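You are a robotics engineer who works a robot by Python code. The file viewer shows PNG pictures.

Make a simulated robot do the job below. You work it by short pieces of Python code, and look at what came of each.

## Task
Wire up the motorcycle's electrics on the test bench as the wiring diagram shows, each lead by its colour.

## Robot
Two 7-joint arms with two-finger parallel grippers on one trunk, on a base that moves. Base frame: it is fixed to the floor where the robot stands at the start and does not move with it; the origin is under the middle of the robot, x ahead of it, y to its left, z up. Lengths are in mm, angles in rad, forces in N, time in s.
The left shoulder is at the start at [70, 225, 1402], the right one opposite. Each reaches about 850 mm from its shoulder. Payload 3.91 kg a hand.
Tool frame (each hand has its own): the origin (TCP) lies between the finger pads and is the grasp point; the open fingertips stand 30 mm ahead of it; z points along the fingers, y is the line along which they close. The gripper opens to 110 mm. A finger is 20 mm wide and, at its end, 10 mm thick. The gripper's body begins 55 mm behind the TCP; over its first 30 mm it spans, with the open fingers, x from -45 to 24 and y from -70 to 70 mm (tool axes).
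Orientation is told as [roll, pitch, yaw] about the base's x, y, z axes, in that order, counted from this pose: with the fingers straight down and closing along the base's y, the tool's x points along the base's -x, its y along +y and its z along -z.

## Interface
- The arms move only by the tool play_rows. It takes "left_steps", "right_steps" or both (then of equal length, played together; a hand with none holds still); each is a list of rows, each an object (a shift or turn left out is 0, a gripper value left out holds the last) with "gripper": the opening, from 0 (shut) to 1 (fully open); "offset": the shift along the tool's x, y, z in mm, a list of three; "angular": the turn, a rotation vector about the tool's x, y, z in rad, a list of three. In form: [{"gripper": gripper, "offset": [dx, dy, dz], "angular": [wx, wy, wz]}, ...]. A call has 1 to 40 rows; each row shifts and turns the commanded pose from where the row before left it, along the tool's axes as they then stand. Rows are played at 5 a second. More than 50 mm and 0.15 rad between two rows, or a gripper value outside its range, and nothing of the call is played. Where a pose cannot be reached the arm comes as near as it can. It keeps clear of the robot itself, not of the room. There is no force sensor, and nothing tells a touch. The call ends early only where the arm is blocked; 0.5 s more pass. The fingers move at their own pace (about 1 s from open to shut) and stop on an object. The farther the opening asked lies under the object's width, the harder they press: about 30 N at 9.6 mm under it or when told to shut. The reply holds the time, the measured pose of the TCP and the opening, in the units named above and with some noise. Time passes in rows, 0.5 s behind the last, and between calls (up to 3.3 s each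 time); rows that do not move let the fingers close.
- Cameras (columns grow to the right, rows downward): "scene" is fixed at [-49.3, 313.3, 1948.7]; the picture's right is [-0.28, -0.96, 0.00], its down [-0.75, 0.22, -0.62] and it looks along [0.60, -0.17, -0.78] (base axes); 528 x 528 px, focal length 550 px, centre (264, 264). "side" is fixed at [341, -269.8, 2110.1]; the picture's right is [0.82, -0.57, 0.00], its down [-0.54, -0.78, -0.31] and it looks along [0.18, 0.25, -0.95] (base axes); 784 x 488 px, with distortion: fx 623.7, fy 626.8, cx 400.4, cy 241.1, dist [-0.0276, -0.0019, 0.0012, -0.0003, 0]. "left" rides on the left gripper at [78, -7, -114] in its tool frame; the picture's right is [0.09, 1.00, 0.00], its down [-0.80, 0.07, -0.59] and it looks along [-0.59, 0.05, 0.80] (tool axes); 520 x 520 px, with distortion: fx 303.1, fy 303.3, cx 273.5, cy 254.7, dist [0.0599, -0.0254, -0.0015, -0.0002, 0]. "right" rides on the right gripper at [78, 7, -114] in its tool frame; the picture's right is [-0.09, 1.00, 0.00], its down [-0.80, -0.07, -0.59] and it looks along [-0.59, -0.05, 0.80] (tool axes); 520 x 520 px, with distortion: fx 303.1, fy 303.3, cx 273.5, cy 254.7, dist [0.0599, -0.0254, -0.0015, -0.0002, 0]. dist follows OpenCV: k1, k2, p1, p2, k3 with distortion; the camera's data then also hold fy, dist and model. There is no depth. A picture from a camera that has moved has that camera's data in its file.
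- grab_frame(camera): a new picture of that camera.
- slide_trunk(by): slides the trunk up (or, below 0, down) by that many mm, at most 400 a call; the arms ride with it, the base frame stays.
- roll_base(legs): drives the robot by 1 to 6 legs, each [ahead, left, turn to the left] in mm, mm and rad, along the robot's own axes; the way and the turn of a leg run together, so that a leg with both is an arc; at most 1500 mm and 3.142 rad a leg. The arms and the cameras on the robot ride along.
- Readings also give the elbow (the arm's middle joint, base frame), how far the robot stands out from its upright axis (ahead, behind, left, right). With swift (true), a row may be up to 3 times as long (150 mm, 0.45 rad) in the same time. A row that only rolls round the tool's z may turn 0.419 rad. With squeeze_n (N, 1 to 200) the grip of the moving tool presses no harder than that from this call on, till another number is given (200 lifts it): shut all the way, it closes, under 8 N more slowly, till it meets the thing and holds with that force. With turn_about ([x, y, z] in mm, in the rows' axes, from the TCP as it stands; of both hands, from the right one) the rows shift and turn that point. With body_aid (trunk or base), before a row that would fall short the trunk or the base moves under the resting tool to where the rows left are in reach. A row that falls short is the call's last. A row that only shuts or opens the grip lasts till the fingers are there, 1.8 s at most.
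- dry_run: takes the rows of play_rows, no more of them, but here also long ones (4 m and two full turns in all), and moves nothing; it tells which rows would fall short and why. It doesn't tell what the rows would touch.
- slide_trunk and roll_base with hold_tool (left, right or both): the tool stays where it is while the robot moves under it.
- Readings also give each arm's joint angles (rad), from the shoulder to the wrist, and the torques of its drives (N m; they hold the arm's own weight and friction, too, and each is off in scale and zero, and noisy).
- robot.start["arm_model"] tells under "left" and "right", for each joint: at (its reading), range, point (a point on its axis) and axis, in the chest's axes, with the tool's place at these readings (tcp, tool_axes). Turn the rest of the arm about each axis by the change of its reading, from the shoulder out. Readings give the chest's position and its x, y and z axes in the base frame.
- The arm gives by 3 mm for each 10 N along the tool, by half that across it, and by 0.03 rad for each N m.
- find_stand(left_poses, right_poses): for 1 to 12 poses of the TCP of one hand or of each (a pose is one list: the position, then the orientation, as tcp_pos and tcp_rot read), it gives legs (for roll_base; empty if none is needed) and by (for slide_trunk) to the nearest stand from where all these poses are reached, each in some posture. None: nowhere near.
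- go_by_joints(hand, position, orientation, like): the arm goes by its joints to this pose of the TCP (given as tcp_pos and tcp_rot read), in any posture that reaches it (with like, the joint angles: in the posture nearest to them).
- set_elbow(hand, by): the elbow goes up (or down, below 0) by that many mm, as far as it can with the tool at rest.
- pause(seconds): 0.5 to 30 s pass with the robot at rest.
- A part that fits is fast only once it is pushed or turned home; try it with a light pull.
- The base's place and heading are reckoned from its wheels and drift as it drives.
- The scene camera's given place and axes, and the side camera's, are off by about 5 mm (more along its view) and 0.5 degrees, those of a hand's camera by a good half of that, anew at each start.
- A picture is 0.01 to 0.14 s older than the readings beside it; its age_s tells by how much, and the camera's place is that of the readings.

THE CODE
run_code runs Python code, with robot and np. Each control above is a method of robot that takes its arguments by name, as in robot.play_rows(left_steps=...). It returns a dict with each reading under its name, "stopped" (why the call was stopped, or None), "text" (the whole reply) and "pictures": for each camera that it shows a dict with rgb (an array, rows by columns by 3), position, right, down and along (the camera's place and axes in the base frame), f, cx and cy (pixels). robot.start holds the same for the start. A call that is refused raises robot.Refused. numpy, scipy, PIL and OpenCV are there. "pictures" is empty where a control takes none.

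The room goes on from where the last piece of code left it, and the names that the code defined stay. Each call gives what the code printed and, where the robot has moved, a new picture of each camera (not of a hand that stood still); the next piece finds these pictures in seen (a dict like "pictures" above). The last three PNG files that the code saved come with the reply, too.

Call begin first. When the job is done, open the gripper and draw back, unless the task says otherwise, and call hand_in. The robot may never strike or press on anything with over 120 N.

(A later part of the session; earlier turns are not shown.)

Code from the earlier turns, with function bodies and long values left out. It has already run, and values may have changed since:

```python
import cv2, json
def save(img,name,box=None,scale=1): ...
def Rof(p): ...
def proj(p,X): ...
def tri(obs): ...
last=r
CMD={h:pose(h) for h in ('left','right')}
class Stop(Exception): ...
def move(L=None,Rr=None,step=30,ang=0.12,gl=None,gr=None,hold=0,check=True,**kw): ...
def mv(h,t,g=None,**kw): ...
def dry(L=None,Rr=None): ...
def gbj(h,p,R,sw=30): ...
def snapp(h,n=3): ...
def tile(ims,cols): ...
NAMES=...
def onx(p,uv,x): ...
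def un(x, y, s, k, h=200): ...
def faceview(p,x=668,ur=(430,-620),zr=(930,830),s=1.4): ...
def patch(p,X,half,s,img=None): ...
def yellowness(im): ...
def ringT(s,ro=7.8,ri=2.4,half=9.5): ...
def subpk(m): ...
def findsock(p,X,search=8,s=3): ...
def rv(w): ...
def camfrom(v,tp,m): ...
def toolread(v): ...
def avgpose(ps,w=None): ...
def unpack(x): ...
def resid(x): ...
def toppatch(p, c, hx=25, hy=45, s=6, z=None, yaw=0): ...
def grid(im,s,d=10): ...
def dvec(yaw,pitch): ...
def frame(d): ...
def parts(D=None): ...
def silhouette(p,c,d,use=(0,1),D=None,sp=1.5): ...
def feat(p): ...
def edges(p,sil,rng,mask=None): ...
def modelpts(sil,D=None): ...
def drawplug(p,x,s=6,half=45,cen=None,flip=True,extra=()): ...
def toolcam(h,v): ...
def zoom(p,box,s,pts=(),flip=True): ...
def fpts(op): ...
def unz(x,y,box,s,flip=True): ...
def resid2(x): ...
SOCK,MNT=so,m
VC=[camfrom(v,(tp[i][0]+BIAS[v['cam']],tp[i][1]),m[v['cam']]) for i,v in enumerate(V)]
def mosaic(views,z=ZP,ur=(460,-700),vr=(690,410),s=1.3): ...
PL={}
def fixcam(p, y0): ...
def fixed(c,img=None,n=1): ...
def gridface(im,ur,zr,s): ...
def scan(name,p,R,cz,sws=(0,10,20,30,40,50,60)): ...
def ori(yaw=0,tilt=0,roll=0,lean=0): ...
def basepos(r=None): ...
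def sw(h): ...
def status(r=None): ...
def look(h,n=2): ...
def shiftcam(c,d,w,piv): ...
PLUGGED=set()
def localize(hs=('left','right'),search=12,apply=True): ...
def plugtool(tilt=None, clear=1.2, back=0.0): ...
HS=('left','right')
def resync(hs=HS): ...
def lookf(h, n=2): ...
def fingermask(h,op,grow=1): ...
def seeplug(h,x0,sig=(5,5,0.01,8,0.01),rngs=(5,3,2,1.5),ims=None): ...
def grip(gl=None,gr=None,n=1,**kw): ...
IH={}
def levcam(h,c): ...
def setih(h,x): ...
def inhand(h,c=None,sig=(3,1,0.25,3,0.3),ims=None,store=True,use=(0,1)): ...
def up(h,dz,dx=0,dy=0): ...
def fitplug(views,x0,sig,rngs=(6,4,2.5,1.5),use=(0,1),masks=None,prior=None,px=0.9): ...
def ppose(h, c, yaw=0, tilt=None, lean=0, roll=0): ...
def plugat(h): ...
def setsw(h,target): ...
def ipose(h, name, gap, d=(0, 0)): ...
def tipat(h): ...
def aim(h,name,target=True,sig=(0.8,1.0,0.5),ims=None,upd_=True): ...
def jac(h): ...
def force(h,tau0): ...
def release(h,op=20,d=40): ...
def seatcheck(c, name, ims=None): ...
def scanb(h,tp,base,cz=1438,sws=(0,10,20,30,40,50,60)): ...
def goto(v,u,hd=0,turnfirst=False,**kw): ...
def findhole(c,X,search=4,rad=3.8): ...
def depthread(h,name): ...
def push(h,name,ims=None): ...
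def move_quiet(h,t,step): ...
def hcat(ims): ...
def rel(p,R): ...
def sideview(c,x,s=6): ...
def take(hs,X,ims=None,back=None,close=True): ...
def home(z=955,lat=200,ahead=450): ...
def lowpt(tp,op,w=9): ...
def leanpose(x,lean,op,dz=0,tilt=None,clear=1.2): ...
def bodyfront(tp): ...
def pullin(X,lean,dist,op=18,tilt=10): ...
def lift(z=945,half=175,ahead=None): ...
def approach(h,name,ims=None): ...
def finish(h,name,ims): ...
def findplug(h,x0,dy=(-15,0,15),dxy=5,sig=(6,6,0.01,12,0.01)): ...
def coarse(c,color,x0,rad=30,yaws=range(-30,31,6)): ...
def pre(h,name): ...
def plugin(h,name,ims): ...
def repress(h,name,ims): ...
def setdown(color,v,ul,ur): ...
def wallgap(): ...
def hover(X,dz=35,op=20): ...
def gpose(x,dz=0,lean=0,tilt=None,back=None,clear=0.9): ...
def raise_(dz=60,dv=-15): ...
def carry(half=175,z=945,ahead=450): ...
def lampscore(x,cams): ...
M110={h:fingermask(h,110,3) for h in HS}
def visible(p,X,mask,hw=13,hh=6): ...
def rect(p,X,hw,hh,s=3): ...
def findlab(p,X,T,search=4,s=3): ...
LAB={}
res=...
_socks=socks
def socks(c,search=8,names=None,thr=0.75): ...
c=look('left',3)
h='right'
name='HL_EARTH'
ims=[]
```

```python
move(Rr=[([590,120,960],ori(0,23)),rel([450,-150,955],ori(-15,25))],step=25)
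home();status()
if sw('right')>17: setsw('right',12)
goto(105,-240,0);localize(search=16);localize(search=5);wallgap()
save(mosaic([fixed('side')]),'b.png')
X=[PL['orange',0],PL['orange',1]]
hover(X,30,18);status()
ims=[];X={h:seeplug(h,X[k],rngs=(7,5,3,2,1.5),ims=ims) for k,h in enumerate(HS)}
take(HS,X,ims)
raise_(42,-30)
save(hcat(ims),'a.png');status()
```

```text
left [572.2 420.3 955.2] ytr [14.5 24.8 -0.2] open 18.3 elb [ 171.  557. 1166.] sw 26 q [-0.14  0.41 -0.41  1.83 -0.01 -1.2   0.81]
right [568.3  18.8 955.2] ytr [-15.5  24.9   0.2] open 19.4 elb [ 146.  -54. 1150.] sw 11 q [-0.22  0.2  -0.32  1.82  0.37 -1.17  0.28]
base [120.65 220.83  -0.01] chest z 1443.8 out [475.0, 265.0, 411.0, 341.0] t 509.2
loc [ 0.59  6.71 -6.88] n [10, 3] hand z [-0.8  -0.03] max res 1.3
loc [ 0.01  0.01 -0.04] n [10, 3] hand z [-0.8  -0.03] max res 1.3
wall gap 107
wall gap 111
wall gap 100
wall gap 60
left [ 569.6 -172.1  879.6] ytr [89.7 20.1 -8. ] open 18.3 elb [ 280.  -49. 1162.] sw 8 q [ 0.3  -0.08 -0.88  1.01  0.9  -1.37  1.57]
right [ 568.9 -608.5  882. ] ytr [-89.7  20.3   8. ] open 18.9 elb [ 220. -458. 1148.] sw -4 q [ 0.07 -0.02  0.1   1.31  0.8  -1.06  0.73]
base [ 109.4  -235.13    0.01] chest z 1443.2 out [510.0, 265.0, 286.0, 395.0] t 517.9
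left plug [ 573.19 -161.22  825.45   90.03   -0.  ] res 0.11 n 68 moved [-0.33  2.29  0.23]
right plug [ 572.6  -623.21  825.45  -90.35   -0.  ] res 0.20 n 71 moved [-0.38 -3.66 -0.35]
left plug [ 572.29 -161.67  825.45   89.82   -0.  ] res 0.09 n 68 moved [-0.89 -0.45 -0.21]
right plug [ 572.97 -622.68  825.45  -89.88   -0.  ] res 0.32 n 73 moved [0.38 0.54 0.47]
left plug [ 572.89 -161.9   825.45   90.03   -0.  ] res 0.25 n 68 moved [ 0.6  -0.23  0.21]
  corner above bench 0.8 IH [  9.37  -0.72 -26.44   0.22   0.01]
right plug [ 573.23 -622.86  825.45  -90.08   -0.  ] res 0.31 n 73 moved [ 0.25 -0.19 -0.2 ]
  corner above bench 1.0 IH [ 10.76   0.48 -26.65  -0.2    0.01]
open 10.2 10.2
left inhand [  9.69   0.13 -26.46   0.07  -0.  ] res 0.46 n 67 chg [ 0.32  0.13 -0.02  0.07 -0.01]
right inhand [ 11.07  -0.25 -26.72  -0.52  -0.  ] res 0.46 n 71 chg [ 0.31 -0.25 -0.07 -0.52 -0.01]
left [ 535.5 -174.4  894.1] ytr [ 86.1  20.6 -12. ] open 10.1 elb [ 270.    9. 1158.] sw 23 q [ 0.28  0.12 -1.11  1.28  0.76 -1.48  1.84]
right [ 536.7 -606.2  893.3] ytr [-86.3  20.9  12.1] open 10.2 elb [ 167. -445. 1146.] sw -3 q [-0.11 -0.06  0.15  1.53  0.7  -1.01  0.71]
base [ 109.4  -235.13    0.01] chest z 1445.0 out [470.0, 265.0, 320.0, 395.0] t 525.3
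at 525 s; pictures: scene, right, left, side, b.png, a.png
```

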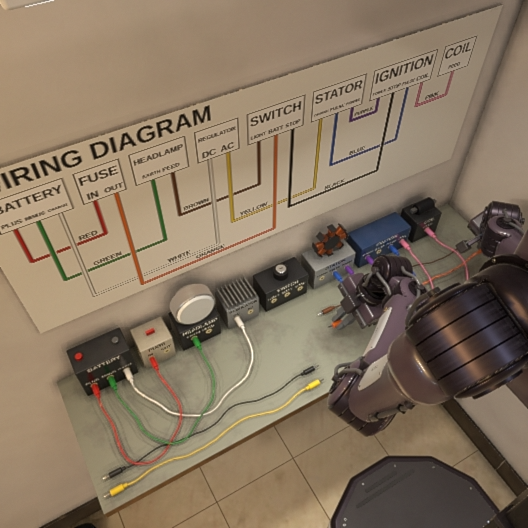

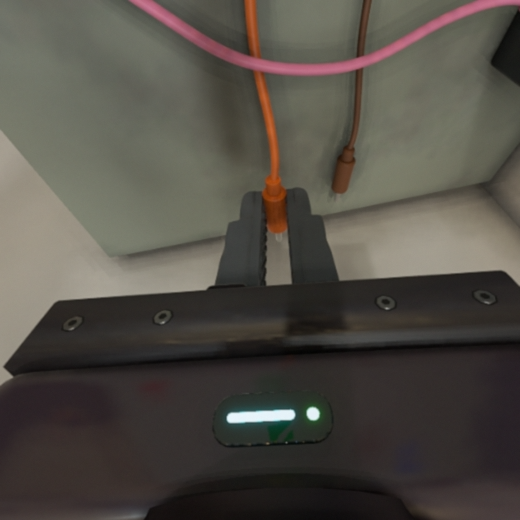

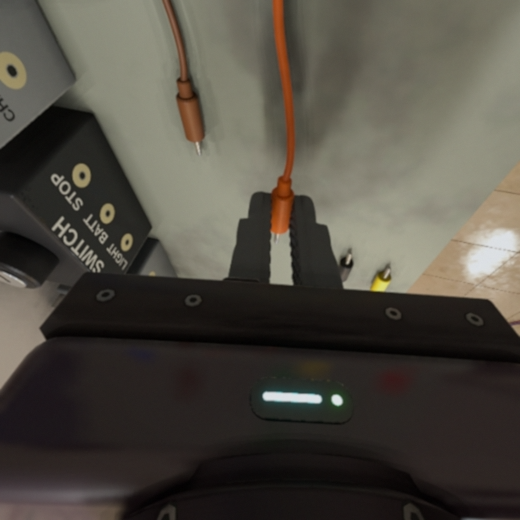

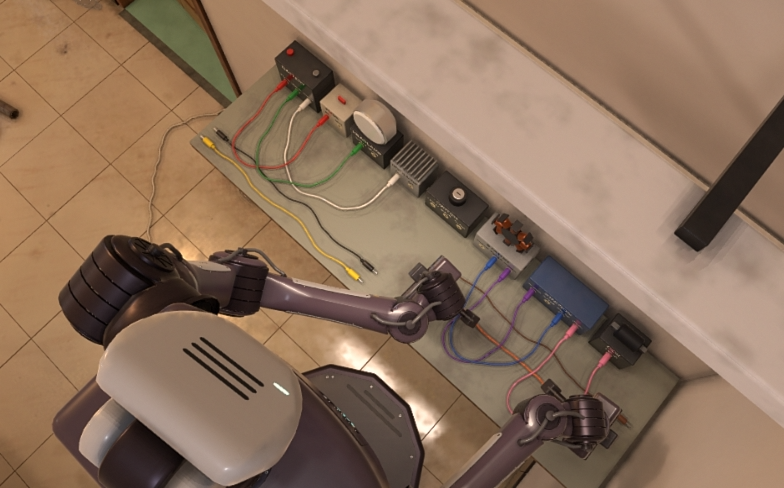

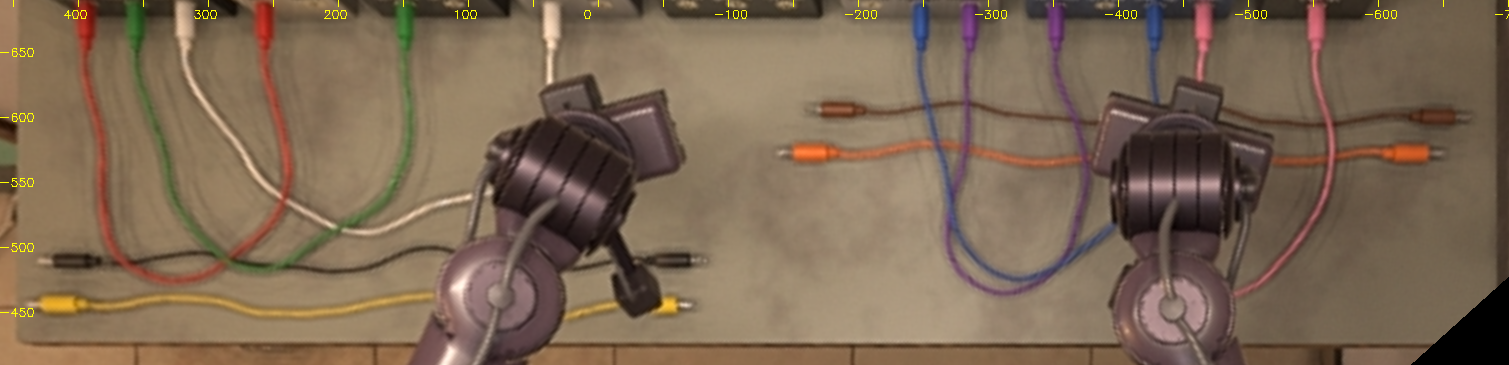

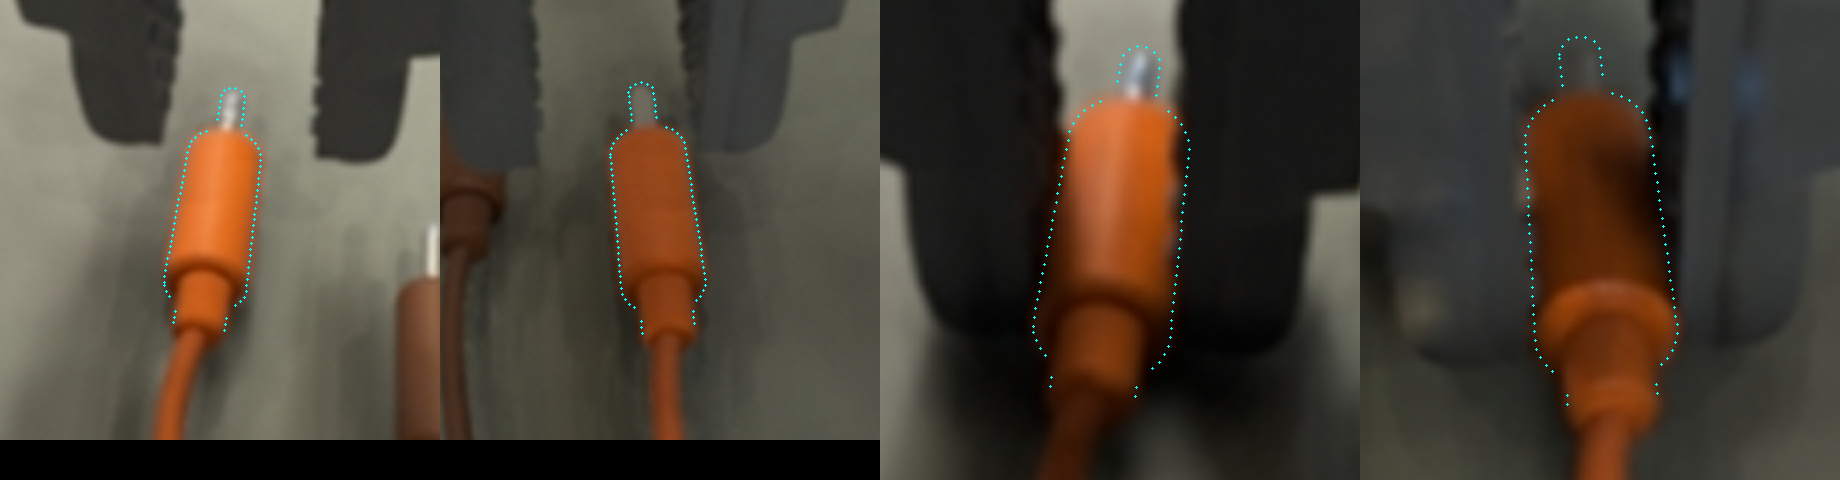

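```python
b=basepos();goto(b[0]-75,b[1]+3,0);goto(b[0]-158,b[1]+6,0)
save(mosaic([fixed('side')],vr=(690,340)),'b.png')
for h in HS: inhand(h,sig=(1,0.5,0.2,0.4,0.2))
carry();status()
```

```text
left inhand [  9.13  -0.12 -26.5    0.2    0.02] res 0.41 n 66 chg [-0.56 -0.24 -0.04  0.13  0.02]
right inhand [ 11.02  -0.1  -26.78  -0.66  -0.01] res 0.66 n 72 chg [-0.04  0.15 -0.06 -0.14 -0.01]
left [396.  -58.5 971.2] ytr [14.8 24.6 -0.3] open 10.1 elb [  19.  123. 1173.] sw 29 q [-0.08  0.47 -0.53  1.87 -0.06 -1.27  0.97]
right [ 393.5 -399.   970.3] ytr [-14.8  24.8   0.1] open 10.0 elb [ -13. -493. 1149.] sw 7 q [-0.19  0.16 -0.45  1.85  0.68 -1.2   0.06]
base [ -43.25 -229.37    0.  ] chest z 1444.8 out [467.0, 265.0, 427.0, 329.0] t 533.2
at 533 s; pictures: scene, right, left, side, b.png
```

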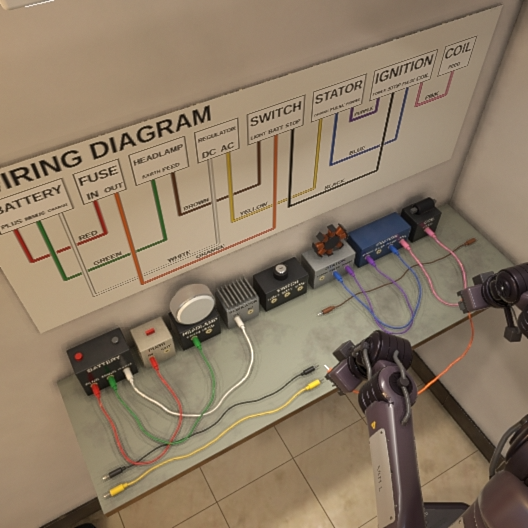

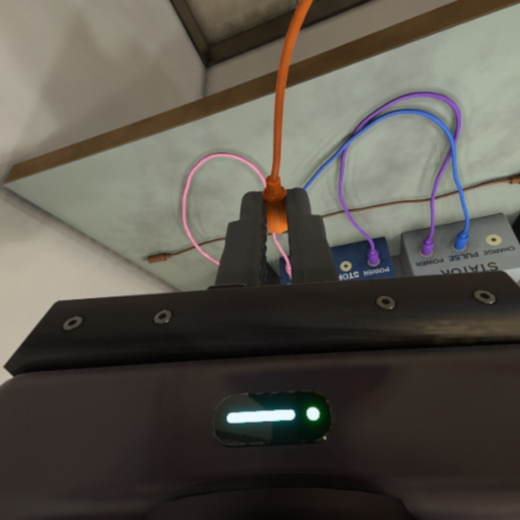

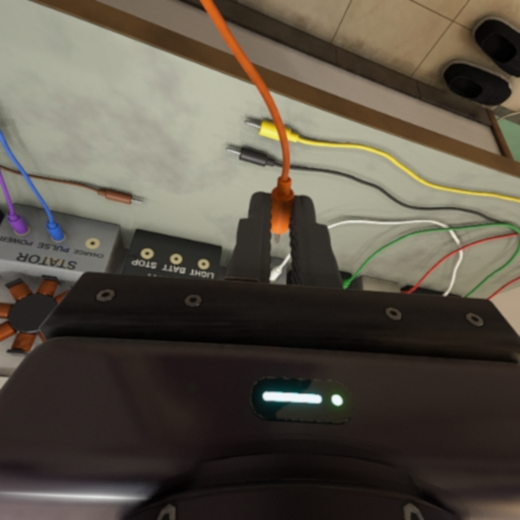

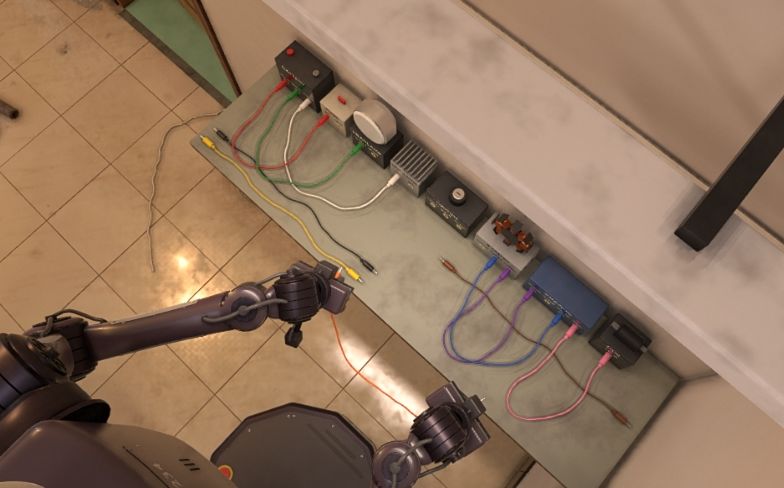

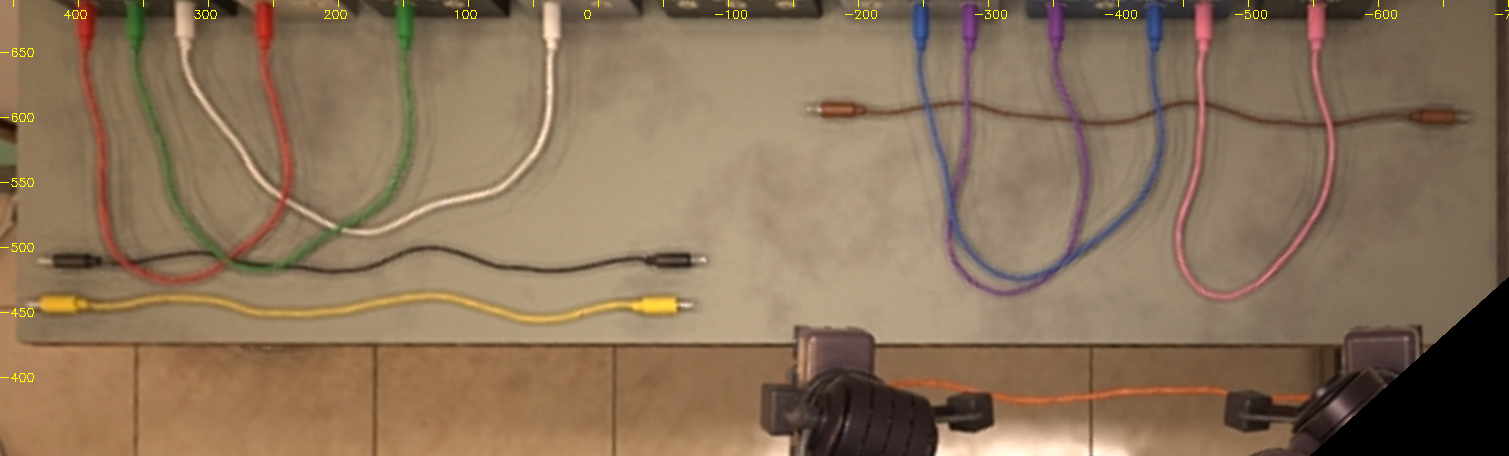

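```python
goto(122,47,0);localize(search=16);localize(search=5);status()
move(L=pre('left','FUSE_OUT'),Rr=pre('right','SW_BATT'),step=15,hold=2);status()
ims=[];plugin('right','SW_BATT',ims);save(hcat(ims),'a.png')
ims=[];plugin('left','FUSE_OUT',ims);save(hcat(ims),'b.png')
```

```text
loc [ 1.51 -7.27 -3.88] n [5, 10] hand z [ 0.18 -0.2 ] max res 1.3
loc [-0.01 -0.01  0.02] n [6, 10] hand z [ 0.2 -0.2] max res 1.6
left [564.6 216.5 970.6] ytr [14.5 24.8 -0.1] open 10.1 elb [ 190.  397. 1173.] sw 29 q [-0.08  0.47 -0.53  1.87 -0.06 -1.27  0.97]
right [ 559.6 -124.9  970.3] ytr [-15.   24.8   0.1] open 10.0 elb [ 150. -220. 1147.] sw 7 q [-0.19  0.16 -0.45  1.85  0.68 -1.2   0.06]
base [116.8   46.79  -0.  ] chest z 1443.5 out [468.0, 265.0, 430.0, 328.0] t 535.9
left [623.9 204.  881.3] ytr [-0.6 20.1  0. ] open 10.1 elb [ 240.  346. 1156.] sw 26 q [ 0.11  0.29 -0.46  1.39 -0.27 -1.02  0.74]
right [ 619.2 -112.   882.2] ytr [ 0.3 20.1  0. ] open 10.0 elb [ 205. -157. 1147.] sw -5 q [-0.02 -0.06 -0.17  1.41  0.22 -1.03 -0.06]
base [116.8   46.79  -0.  ] chest z 1443.5 out [524.0, 265.0, 375.0, 283.0] t 538.4
right inhand [ 11.17  -0.   -26.79  -0.15  -0.  ] res 0.37 n 70 chg [ 0.15  0.1  -0.02 -0.15  0.01]
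right SW_BATT corr [-0.29  0.91  0.56] read [-0.84 -0.8   0.9 ] n 3 hole 0.99 maxres 0.8 tip-sock [-20.12   1.01   0.59]
right SW_BATT corr [-0.1  -0.51 -0.12] read [-1.23 -1.95  0.37] n 4 hole 0.99 maxres 0.9 tip-sock [-10.06  -0.47  -0.07]
right SW_BATT corr [ 0.01  0.75 -0.08] read [-0.14  0.03 -0.04] n 4 hole 0.99 maxres 0.9 tip-sock [-6.96  0.82 -0.03]
right SW_BATT corr [-0.16  0.15 -0.05] read [-1.12 -1.8  -1.17] n 4 hole None maxres 1.6 tip-sock [-3.15 -0.06 -0.03]
 gap -0.5 depth 0.4 side [ 0.1 -0.3] F [ 0.7 -0.3 -0.4] slip -0.1
 gap -6.0 depth 4.8 side [-0.3  0.7] F [ 2.9  0.  -1.3] slip -0.2
 gap -13.0 depth 8.7 side [-0.7  1.2] F [12.2  0.4 -6.4] slip -0.2
 gap -19.0 depth 13.0 side [-0.5  0.3] F [12.2  0.6 -5.1] slip -0.6
 gap -21.0 depth 13.0 side [-0.7  1.1] F [19.1  0.6 -9.3] slip -0.6
 gap -14.2 depth 13.4 side [-0.2  0.7] F [ 4.9  0.5 -1.8] slip -0.6
open 10.1 19.4
SW_BATT body gap 0.53 dy 0.02 [-0.34 -0.02] res 0.41 64 7
left inhand [  8.92   0.02 -26.51   0.07   0.04] res 0.48 n 67 chg [-0.21  0.14 -0.01  0.07  0.02]
left FUSE_OUT corr [-0.18 -0.37  0.06] read [-0.96 -1.06  0.14] n 1 hole 0.8 maxres 0.2 tip-sock [-20.37  -0.46   0.08]
left FUSE_OUT corr [0.57 1.01 0.51] read [-0.32  0.12  0.54] n 3 hole 0.77 maxres 1.0 tip-sock [-9.4   1.03  0.55]
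left FUSE_OUT corr [-0.15  0.36 -0.23] read [-0.26 -0.16 -0.03] n 3 hole 0.85 maxres 0.6 tip-sock [-7.16  0.36 -0.24]
left FUSE_OUT corr [ 0.57 -0.    0.17] read [-0.26 -1.58 -0.62] n 3 hole None maxres 1.4 tip-sock [-2.41  0.02  0.2 ]
 gap -0.5 depth 0.9 side [ 0.6 -0. ] F [ 2.8 -1.8 -3.5] slip -0.2
 gap -6.0 depth 4.4 side [-0.1  0.4] F [ 5.1 -1.3 -2.5] slip -0.2
 gap -13.0 depth 6.6 side [-0.2 -0.4] F [ 19.4  -2.5 -11.1] slip -0.2
 gap -19.0 depth 10.9 side [0.2 0.5] F [19.5 -2.4 -9.4] slip -0.4
 gap -21.0 depth 10.9 side [-0.6  0.4] F [ 22.8  -3.1 -11.4] slip -0.5
 gap -23.0 depth 11.6 side [-0.4  0.3] F [ 28.4  -4.2 -13.9] slip -0.5
 gap -25.0 depth 10.8 side [0.4 0.2] F [ 27.2  -3.  -10.6] slip -0.5
 gap -27.0 depth 11.5 side [-0.6 -0.1] F [ 30.9  -3.6 -11.4] slip -0.5
 gap -14.1 depth 11.5 side [-0.2  0.4] F [ 8.2 -1.9 -5.7] slip -0.5
Traceback (most recent call last):
  File "code82", line 5, in <module>
    ims=[];plugin('left','FUSE_OUT',ims);save(hcat(ims),'b.png')
           ~~~~~~^^^^^^^^^^^^^^^^^^^^^^^
  File "code64", line 9, in plugin
    finish(h,name,ims)
    ~~~~~~^^^^^^^^^^^^
  File "code54", line 4, in finish
    if not ok: save(hcat(ims),'a.png');raise Stop()
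                                       ^^^^^^^^^^^^
Stop
at 562 s; pictures: scene, right, left, side, a.png
```

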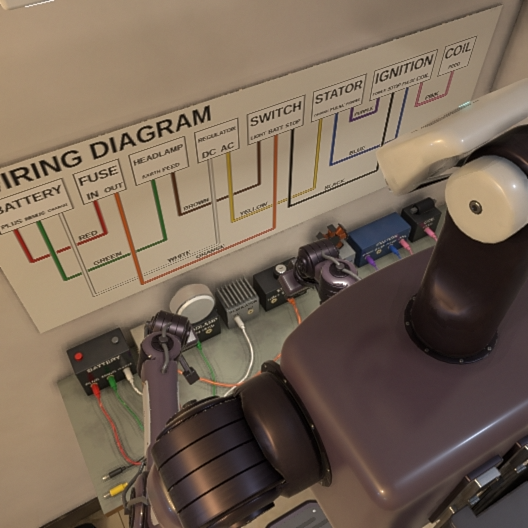

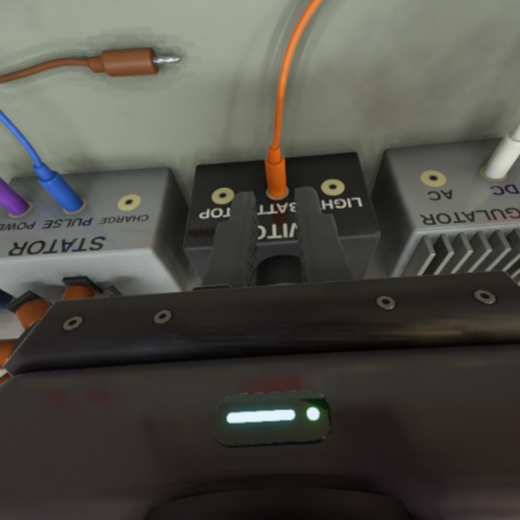

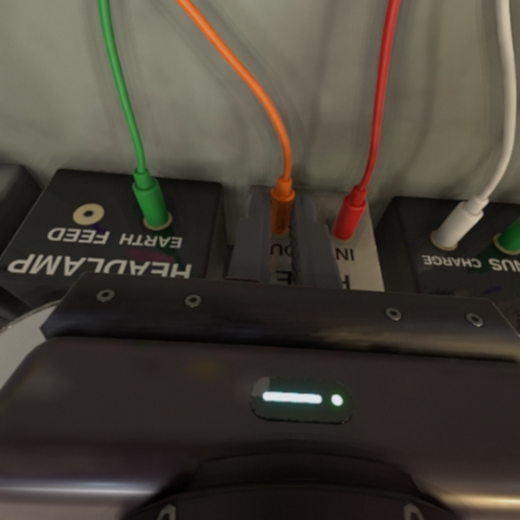

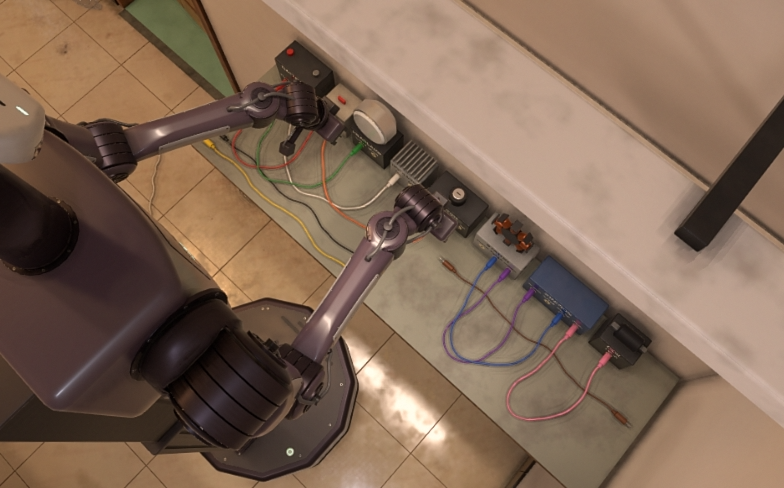

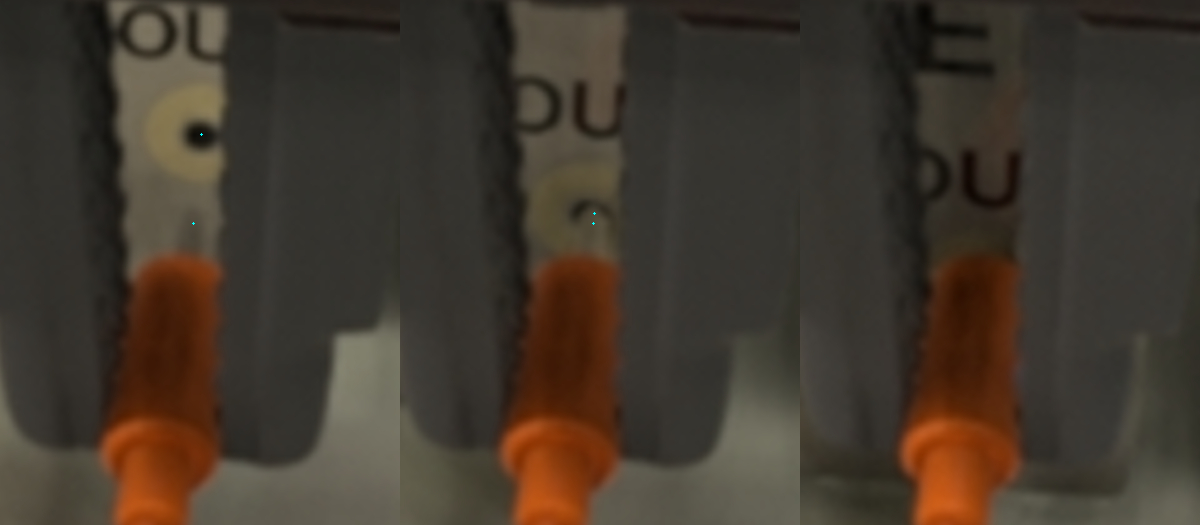

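```python
aim('left','FUSE_OUT',target=False,sig=(4,1.5,2),upd_=False)
release('left',18,50);PLUGGED.add('FUSE_OUT')
c=look('left',3);ims=[]
for n in ('FUSE_IN','FUSE_OUT','HL_EARTH'): seatcheck(c,n,ims)
save(hcat(ims),'a.png')
```

```text
left FUSE_OUT corr [-1.65 -0.04 -0.14] read [-2.23 -0.89  0.26] n 3 hole None maxres 1.0 tip-sock [12.2  -0.24 -0.42]
open 18.2 19.4
FUSE_IN body gap 0.73 dy 0.17 [ 0.02 -0.03] res 0.11 61 5
FUSE_OUT body gap 1.12 dy 0.11 [ 0.05 -0.01] res 0.16 60 5
HL_EARTH body gap 0.79 dy 0.17 [-0.43 -0.02] res 0.36 67 5
at 565 s; pictures: scene, left, side, a.png
```

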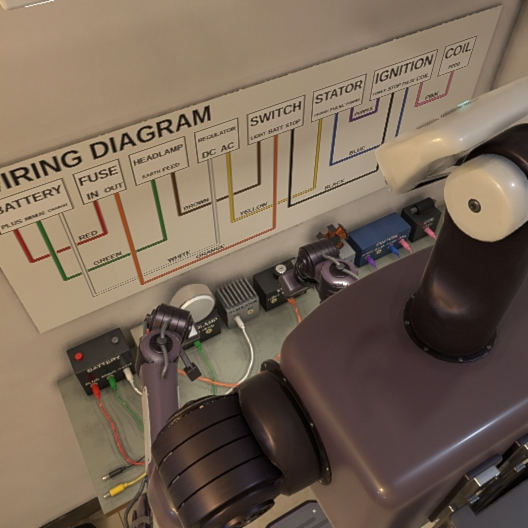

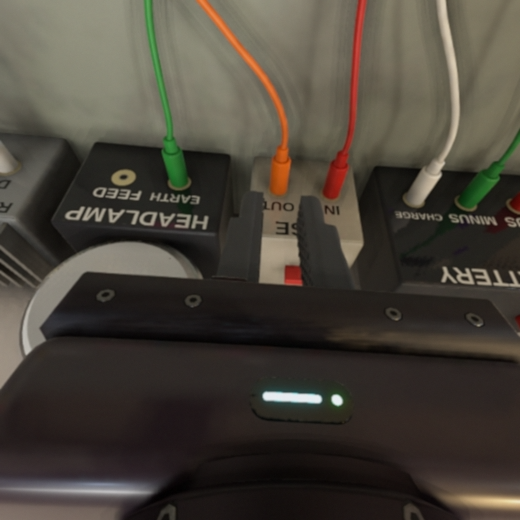

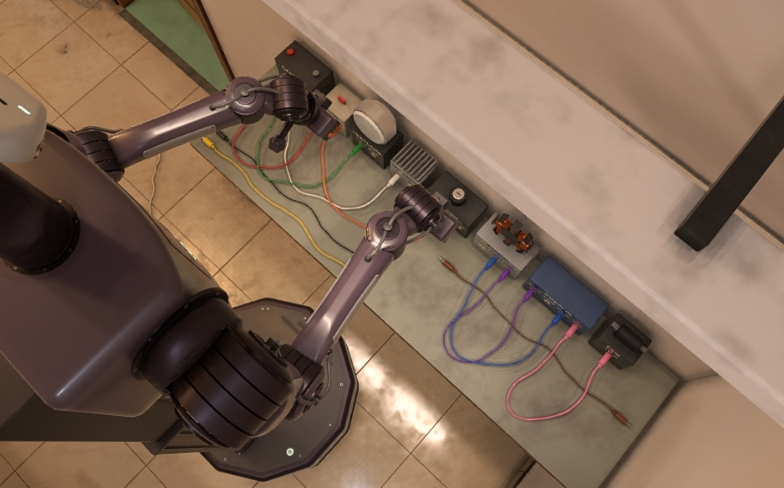

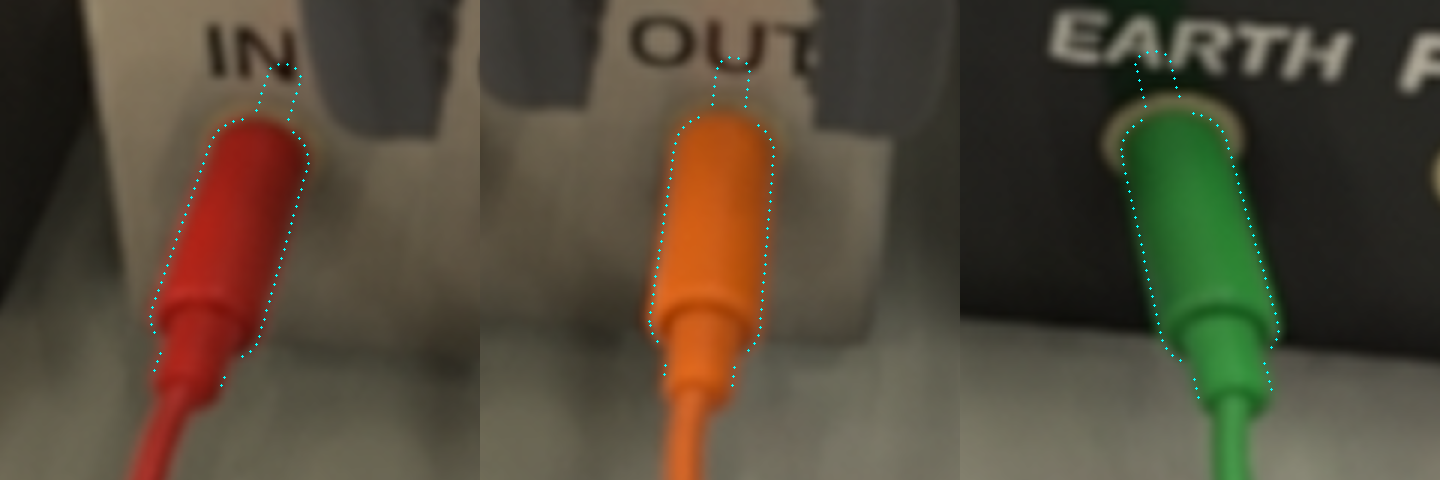

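```python
status()
print(sorted(PLUGGED))
```

```text
left [639.6 203.4 928.4] ytr [-0.5 20.1  0.3] open 18.2 elb [ 243.  339. 1154.] sw 22 q [ 0.12  0.25 -0.37  1.49 -0.35 -1.15  0.74]
right [ 638.1 -112.9  923.7] ytr [ 0.2 19.7 -0.1] open 19.4 elb [ 220. -165. 1145.] sw -3 q [ 0.03 -0.04 -0.19  1.48  0.24 -1.16 -0.07]
base [116.8   46.79  -0.  ] chest z 1444.5 out [541.0, 265.0, 363.0, 282.0] t 564.6
['BAT_CHARGE', 'BAT_MINUS', 'BAT_PLUS', 'COIL_FEED', 'FUSE_IN', 'FUSE_OUT', 'HL_EARTH', 'IG_COIL', 'IG_POWER', 'IG_PULSE', 'REG_DC', 'ST_POWER', 'ST_PULSE', 'SW_BATT']
at 565 s; pictures: none, as the robot has not moved
```

```python
ims=[]
try:
    repress('left','FUSE_OUT',ims)
except Stop: print('stopped')
save(hcat(ims),'a.png');status()
```

```text
left FUSE_OUT corr [ 0.09  0.22 -0.46] read [-0.52 -0.32 -0.75] n 5 hole None maxres 0.9 tip-sock [ 3.92  0.06 25.86]
left FUSE_OUT corr [-0.24 -0.69 -0.08] read [-1.43 -1.64 -0.68] n 3 hole None maxres 0.9 tip-sock [13.14 -0.67 -0.11]
open 10.6 19.4
 gap -18 read [13.8 -1.  -0.4] F [10.1  0.2 -5. ]
 gap -22 read [13.2 -1.5 -0.6] F [19.5 -0.3 -7.8]
 gap -13.6 read [13.7 -1.2 -0.5] F [ 2.2  0.8 -0.3]
 face shift px [(np.float64(-0.29), np.float64(-0.18)), (np.float64(0.21), np.float64(-0.55))]
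open 19.6 19.4
FUSE_OUT body gap 0.80 dy 0.14 [ 0.01 -0.01] res 0.12 62 5
left [637.6 204.8 924.1] ytr [ 0.1 20.  -0.2] open 19.6 elb [ 244.  340. 1157.] sw 23 q [ 0.12  0.26 -0.38  1.48 -0.36 -1.14  0.76]
right [ 637.5 -112.9  923.4] ytr [ 0.3 19.7 -0.1] open 19.4 elb [ 220. -165. 1145.] sw -3 q [ 0.03 -0.04 -0.19  1.48  0.24 -1.16 -0.07]
base [116.8   46.79  -0.  ] chest z 1443.4 out [541.0, 265.0, 366.0, 282.0] t 574.9
at 575 s; pictures: scene, left, side, a.png
```

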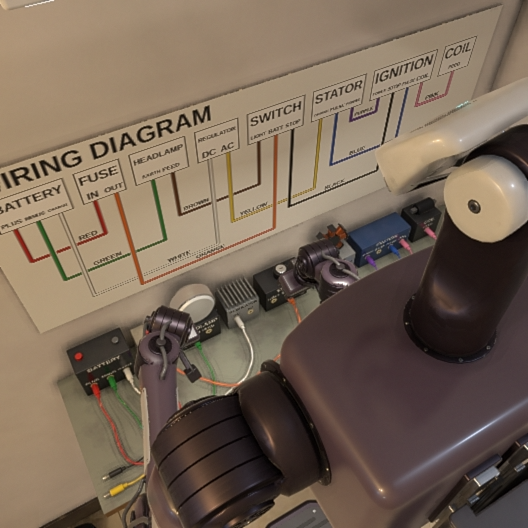

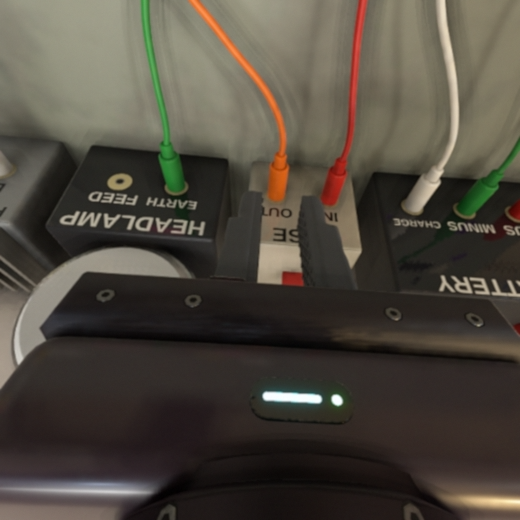

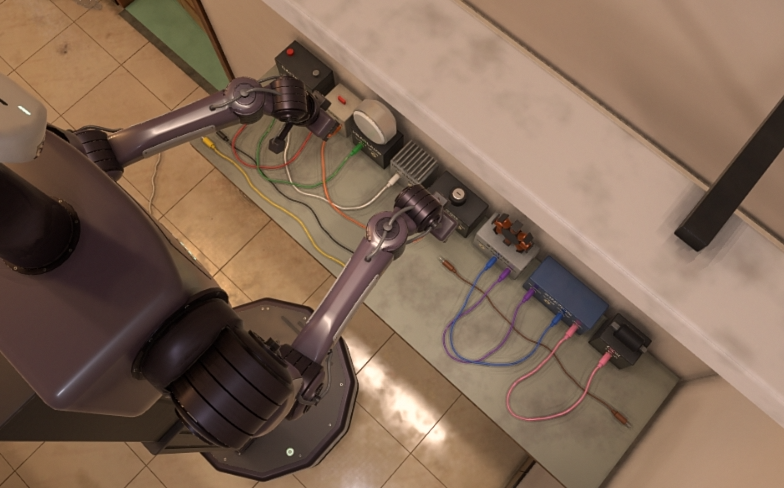

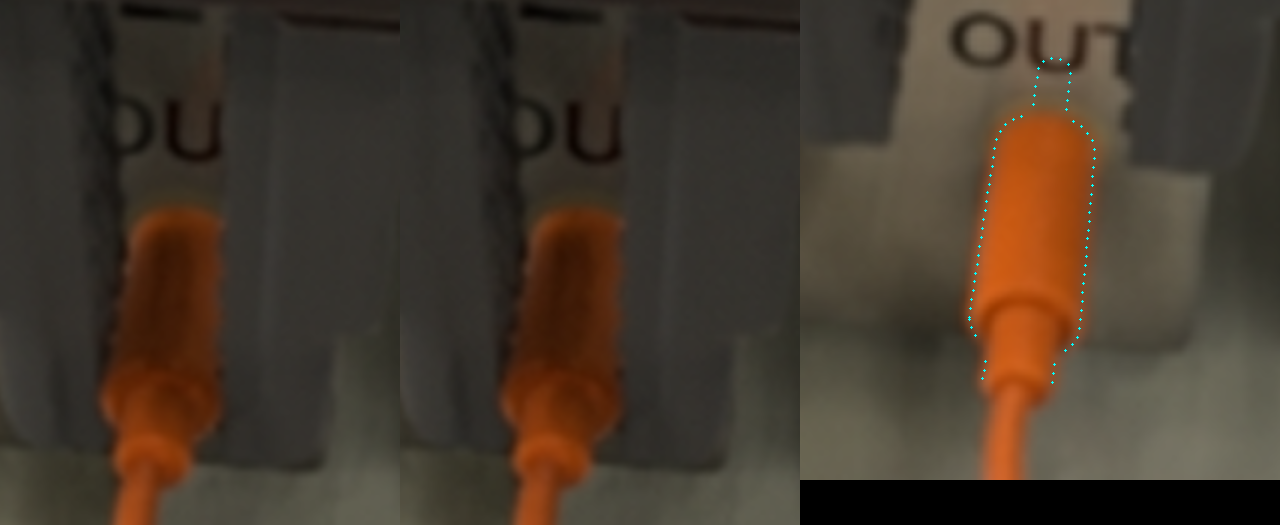

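```python
IH['left']=np.array([10.2,0,-21.0,0,0])
p,R=ipose('left','BAT_MINUS',-13.4)
W=[(np.array([620,215,945.]),R),(np.array([620,339,945.]),R),(p-R[:,2]*50,R)]
print(p,W[-1][0])
r=dry(L=W+[(p,R)])
```

```text
[655.24 339.09 876.23] [638.14 339.12 923.21]
every row is in reach
at 575 s; pictures: scene, side
```

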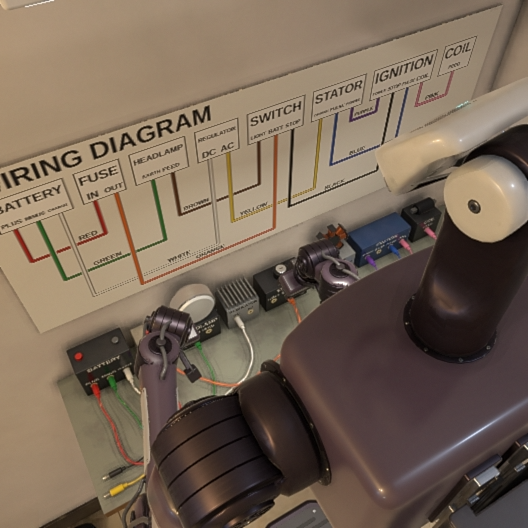

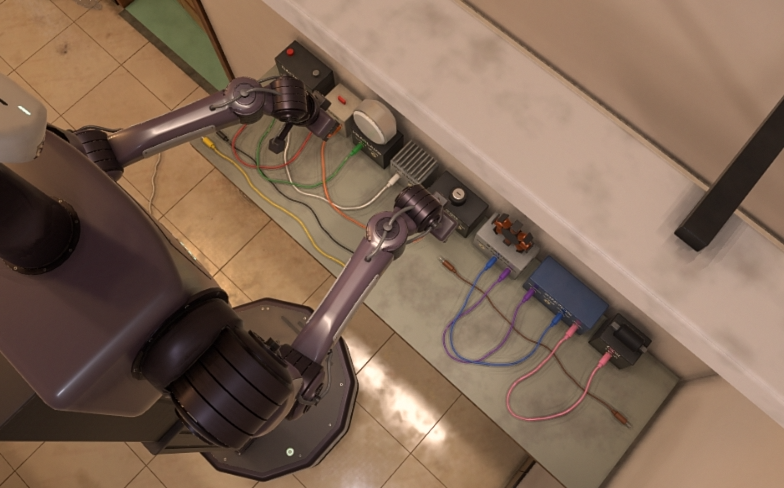

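```python
ims=[]
try:
    mv('left',W,step=20,hold=2)
    c=look('left',3);seatcheck(c,'BAT_MINUS',ims);seatcheck(c,'BAT_PLUS',ims);seatcheck(c,'BAT_CHARGE',ims)
    aim('left','BAT_MINUS',target=False,sig=(1,1.2,.6),ims=ims,upd_=False)
except Stop: print('stopped')
save(hcat(ims),'a.png');status()
```

```text
BAT_MINUS body gap 0.74 dy -0.38 [-0.26 -0.02] res 0.41 60 2
BAT_PLUS body gap 0.40 dy -0.45 [-0.45 -0.02] res 0.37 56 2
BAT_CHARGE body gap 0.29 dy -0.46 [-0.25 -0.01] res 0.40 62 2
left BAT_MINUS corr [ 0.38  1.21 -1.04] read [-0.32 -0.8  -1.58] n 2 hole None maxres 1.7 tip-sock [-3.3   1.16 45.98]
left [637.6 337.5 921.6] ytr [-0.  20.  -0.2] open 19.6 elb [ 225.  364. 1161.] sw 25 q [ 0.05  0.3  -0.    1.45 -0.61 -1.04  0.64]
right [ 637.5 -112.5  923.6] ytr [ 0.3 19.7 -0.1] open 19.4 elb [ 220. -165. 1145.] sw -3 q [ 0.03 -0.04 -0.19  1.48  0.24 -1.16 -0.07]
base [116.8   46.79  -0.  ] chest z 1443.6 out [541.0, 265.0, 392.0, 281.0] t 578.3
at 578 s; pictures: scene, left, side, a.png
```

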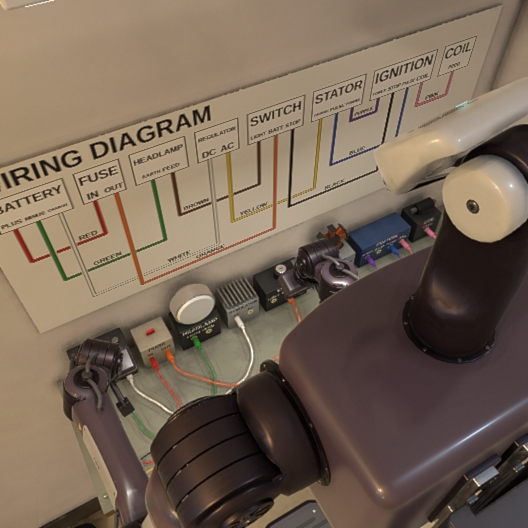

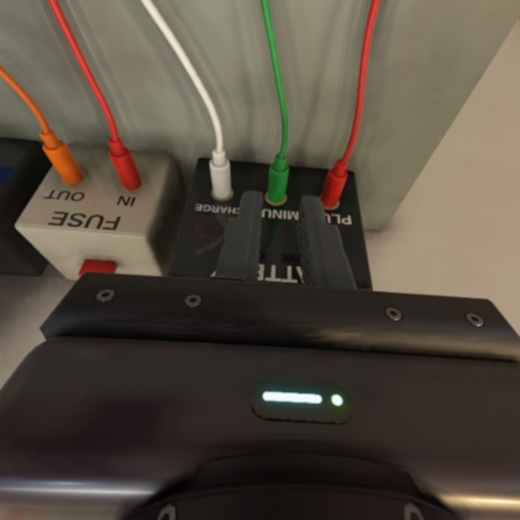

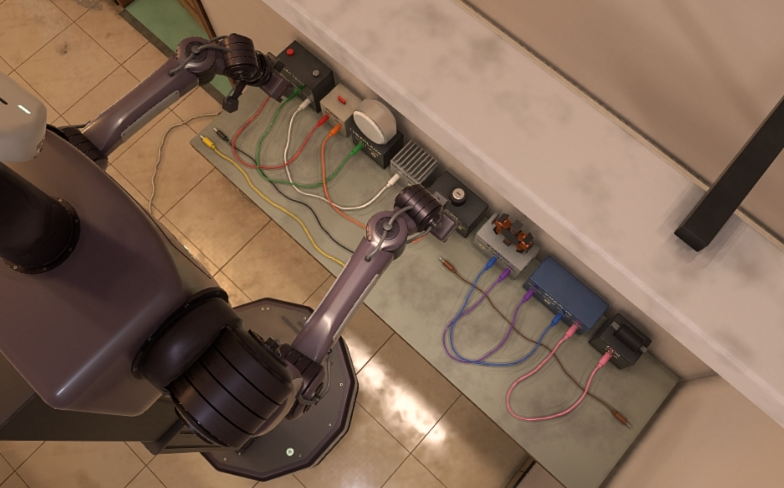

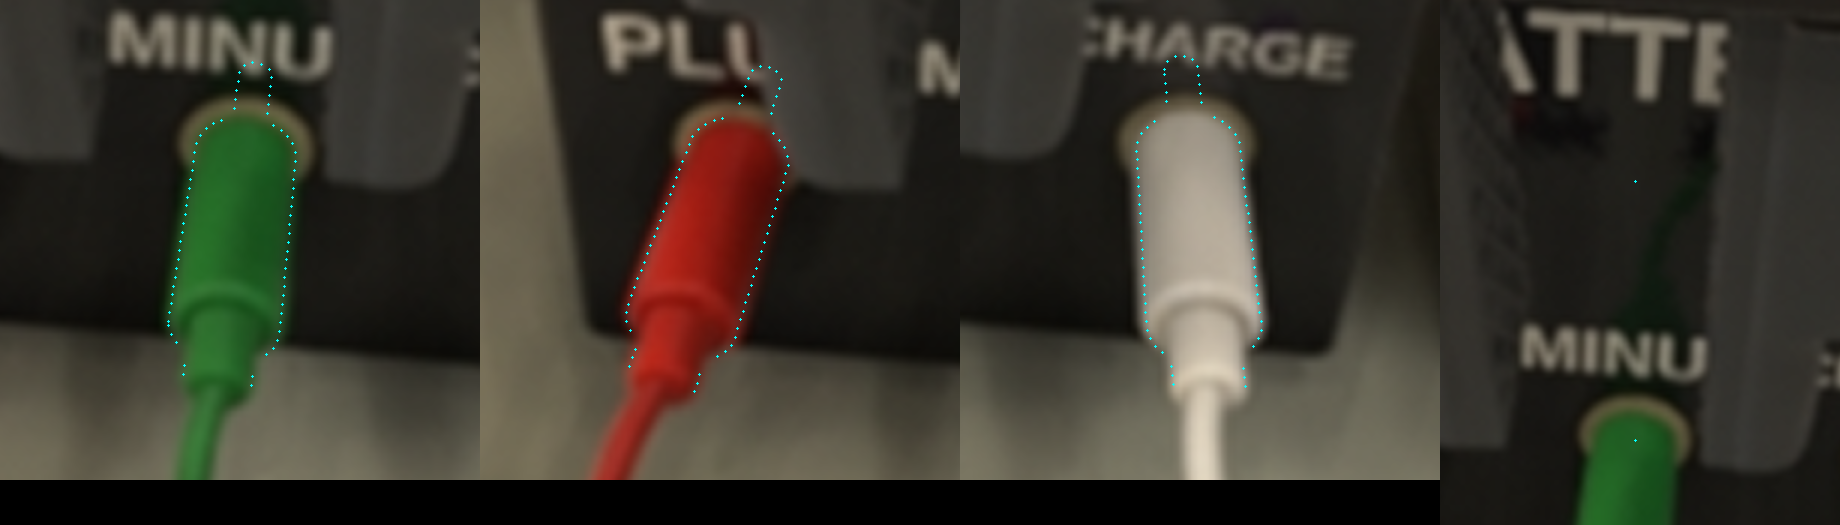

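```python
def trypull(h,name,ims,gaps=(-10,-13.4,-18,-22,-13.6)):
    IH[h]=np.array([10.2,0,-21.0,0,0])
    T=ipose(h,name,-13.4);p,R=T
    mv(h,(p-R[:,2]*28,R),g=19,step=12,hold=2) if False else mv(h,(p-R[:,2]*28,R),step=12,hold=2)
    aim(h,name,target=False,sig=(1,1.2,.6))
    mv(h,ipose(h,name,-13.4),step=5,hold=2);aim(h,name,target=False,sig=(.7,.8,.5))
    mv(h,ipose(h,name,-13.4),step=5,hold=1)
    grip(**{'gl' if h=='left' else 'gr':0},n=2)
    tau0=np.array(last[h+'_joint torques']);c0=look(h,3)
    f=lambda c:cv2.cvtColor(c['rgb'],cv2.COLOR_RGB2GRAY).astype(np.float32)
    ims.append(zoom(c0,(235,180,315,285),5))
    for gap in gaps:
        move_quiet(h,ipose(h,name,gap),1.5);c,t=depthread(h,name)
        sh=[]
        for x0,x1 in ((60,200),(350,490)):
            m=cv2.matchTemplate(f(c)[170:278,x0-8:x1+8],f(c0)[178:270,x0:x1],cv2.TM_CCOEFF_NORMED);k=subpk(m);sh.append(None if k is None else (round(float(k[0]-8),2),round(float(k[1]-8),2)))
        print(' gap',gap,'read',t.round(1),'F',force(h,tau0).round(1),'face shift',sh)
        if gap in (gaps[0],gaps[-1]): ims.append(zoom(c,(235,180,315,285),5))
    release(h,19,50);seatcheck(look(h,3),name,ims)
ims=[]
try:
    trypull('left','BAT_MINUS',ims)
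except Stop: print('stopped')
save(hcat(ims),'a.png');status()
```

```text
left BAT_MINUS corr [ 0.14  0.23 -1.02] read [-0.46 -0.47 -1.25] n 2 hole None maxres 1.7 tip-sock [ 3.96  0.19 25.29]
left BAT_MINUS corr [0.27 0.14 0.24] read [-0.58 -0.45  0.39] n 1 hole None maxres 0.5 tip-sock [13.67  0.05  0.24]
open 10.7 19.4
 gap -10 read [12.4 -0.9 -0.1] F [-10.1  -1.3   7. ] face shift [(0.04, -0.1), (0.02, 0.1)]
 gap -13.4 read [12.4 -1.  -0.1] F [-3.6 -0.6  4.1] face shift [(0.07, -0.05), (0.02, -0.01)]
 gap -18 read [12.3 -1.2  0.2] F [ 6.2 -1.  -0.8] face shift [(0.03, -0.05), (0.07, -0.39)]
 gap -22 read [11.5 -1.4 -0.1] F [19.5 -1.5 -7.1] face shift [(0.03, -0.1), (0.15, -0.66)]
 gap -13.6 read [11.8 -1.   0.1] F [ 1.8 -1.5  0.3] face shift [(0.08, -0.16), (0.16, -0.29)]
open 19.5 19.4
BAT_MINUS body gap 0.59 dy 0.25 [-0.32 -0.02] res 0.39 60 2
left [636.9 337.8 924. ] ytr [ 0.  20.1  0.2] open 19.5 elb [ 224.  368. 1158.] sw 26 q [ 0.05  0.32 -0.01  1.45 -0.62 -1.04  0.67]
right [ 638.3 -114.   924.5] ytr [ 0.3 19.7 -0.1] open 19.4 elb [ 217. -164. 1145.] sw -3 q [ 0.03 -0.04 -0.19  1.48  0.24 -1.16 -0.07]
base [116.8   46.79  -0.  ] chest z 1443.6 out [541.0, 265.0, 393.0, 281.0] t 590.1
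at 590 s; pictures: scene, side, a.png
```

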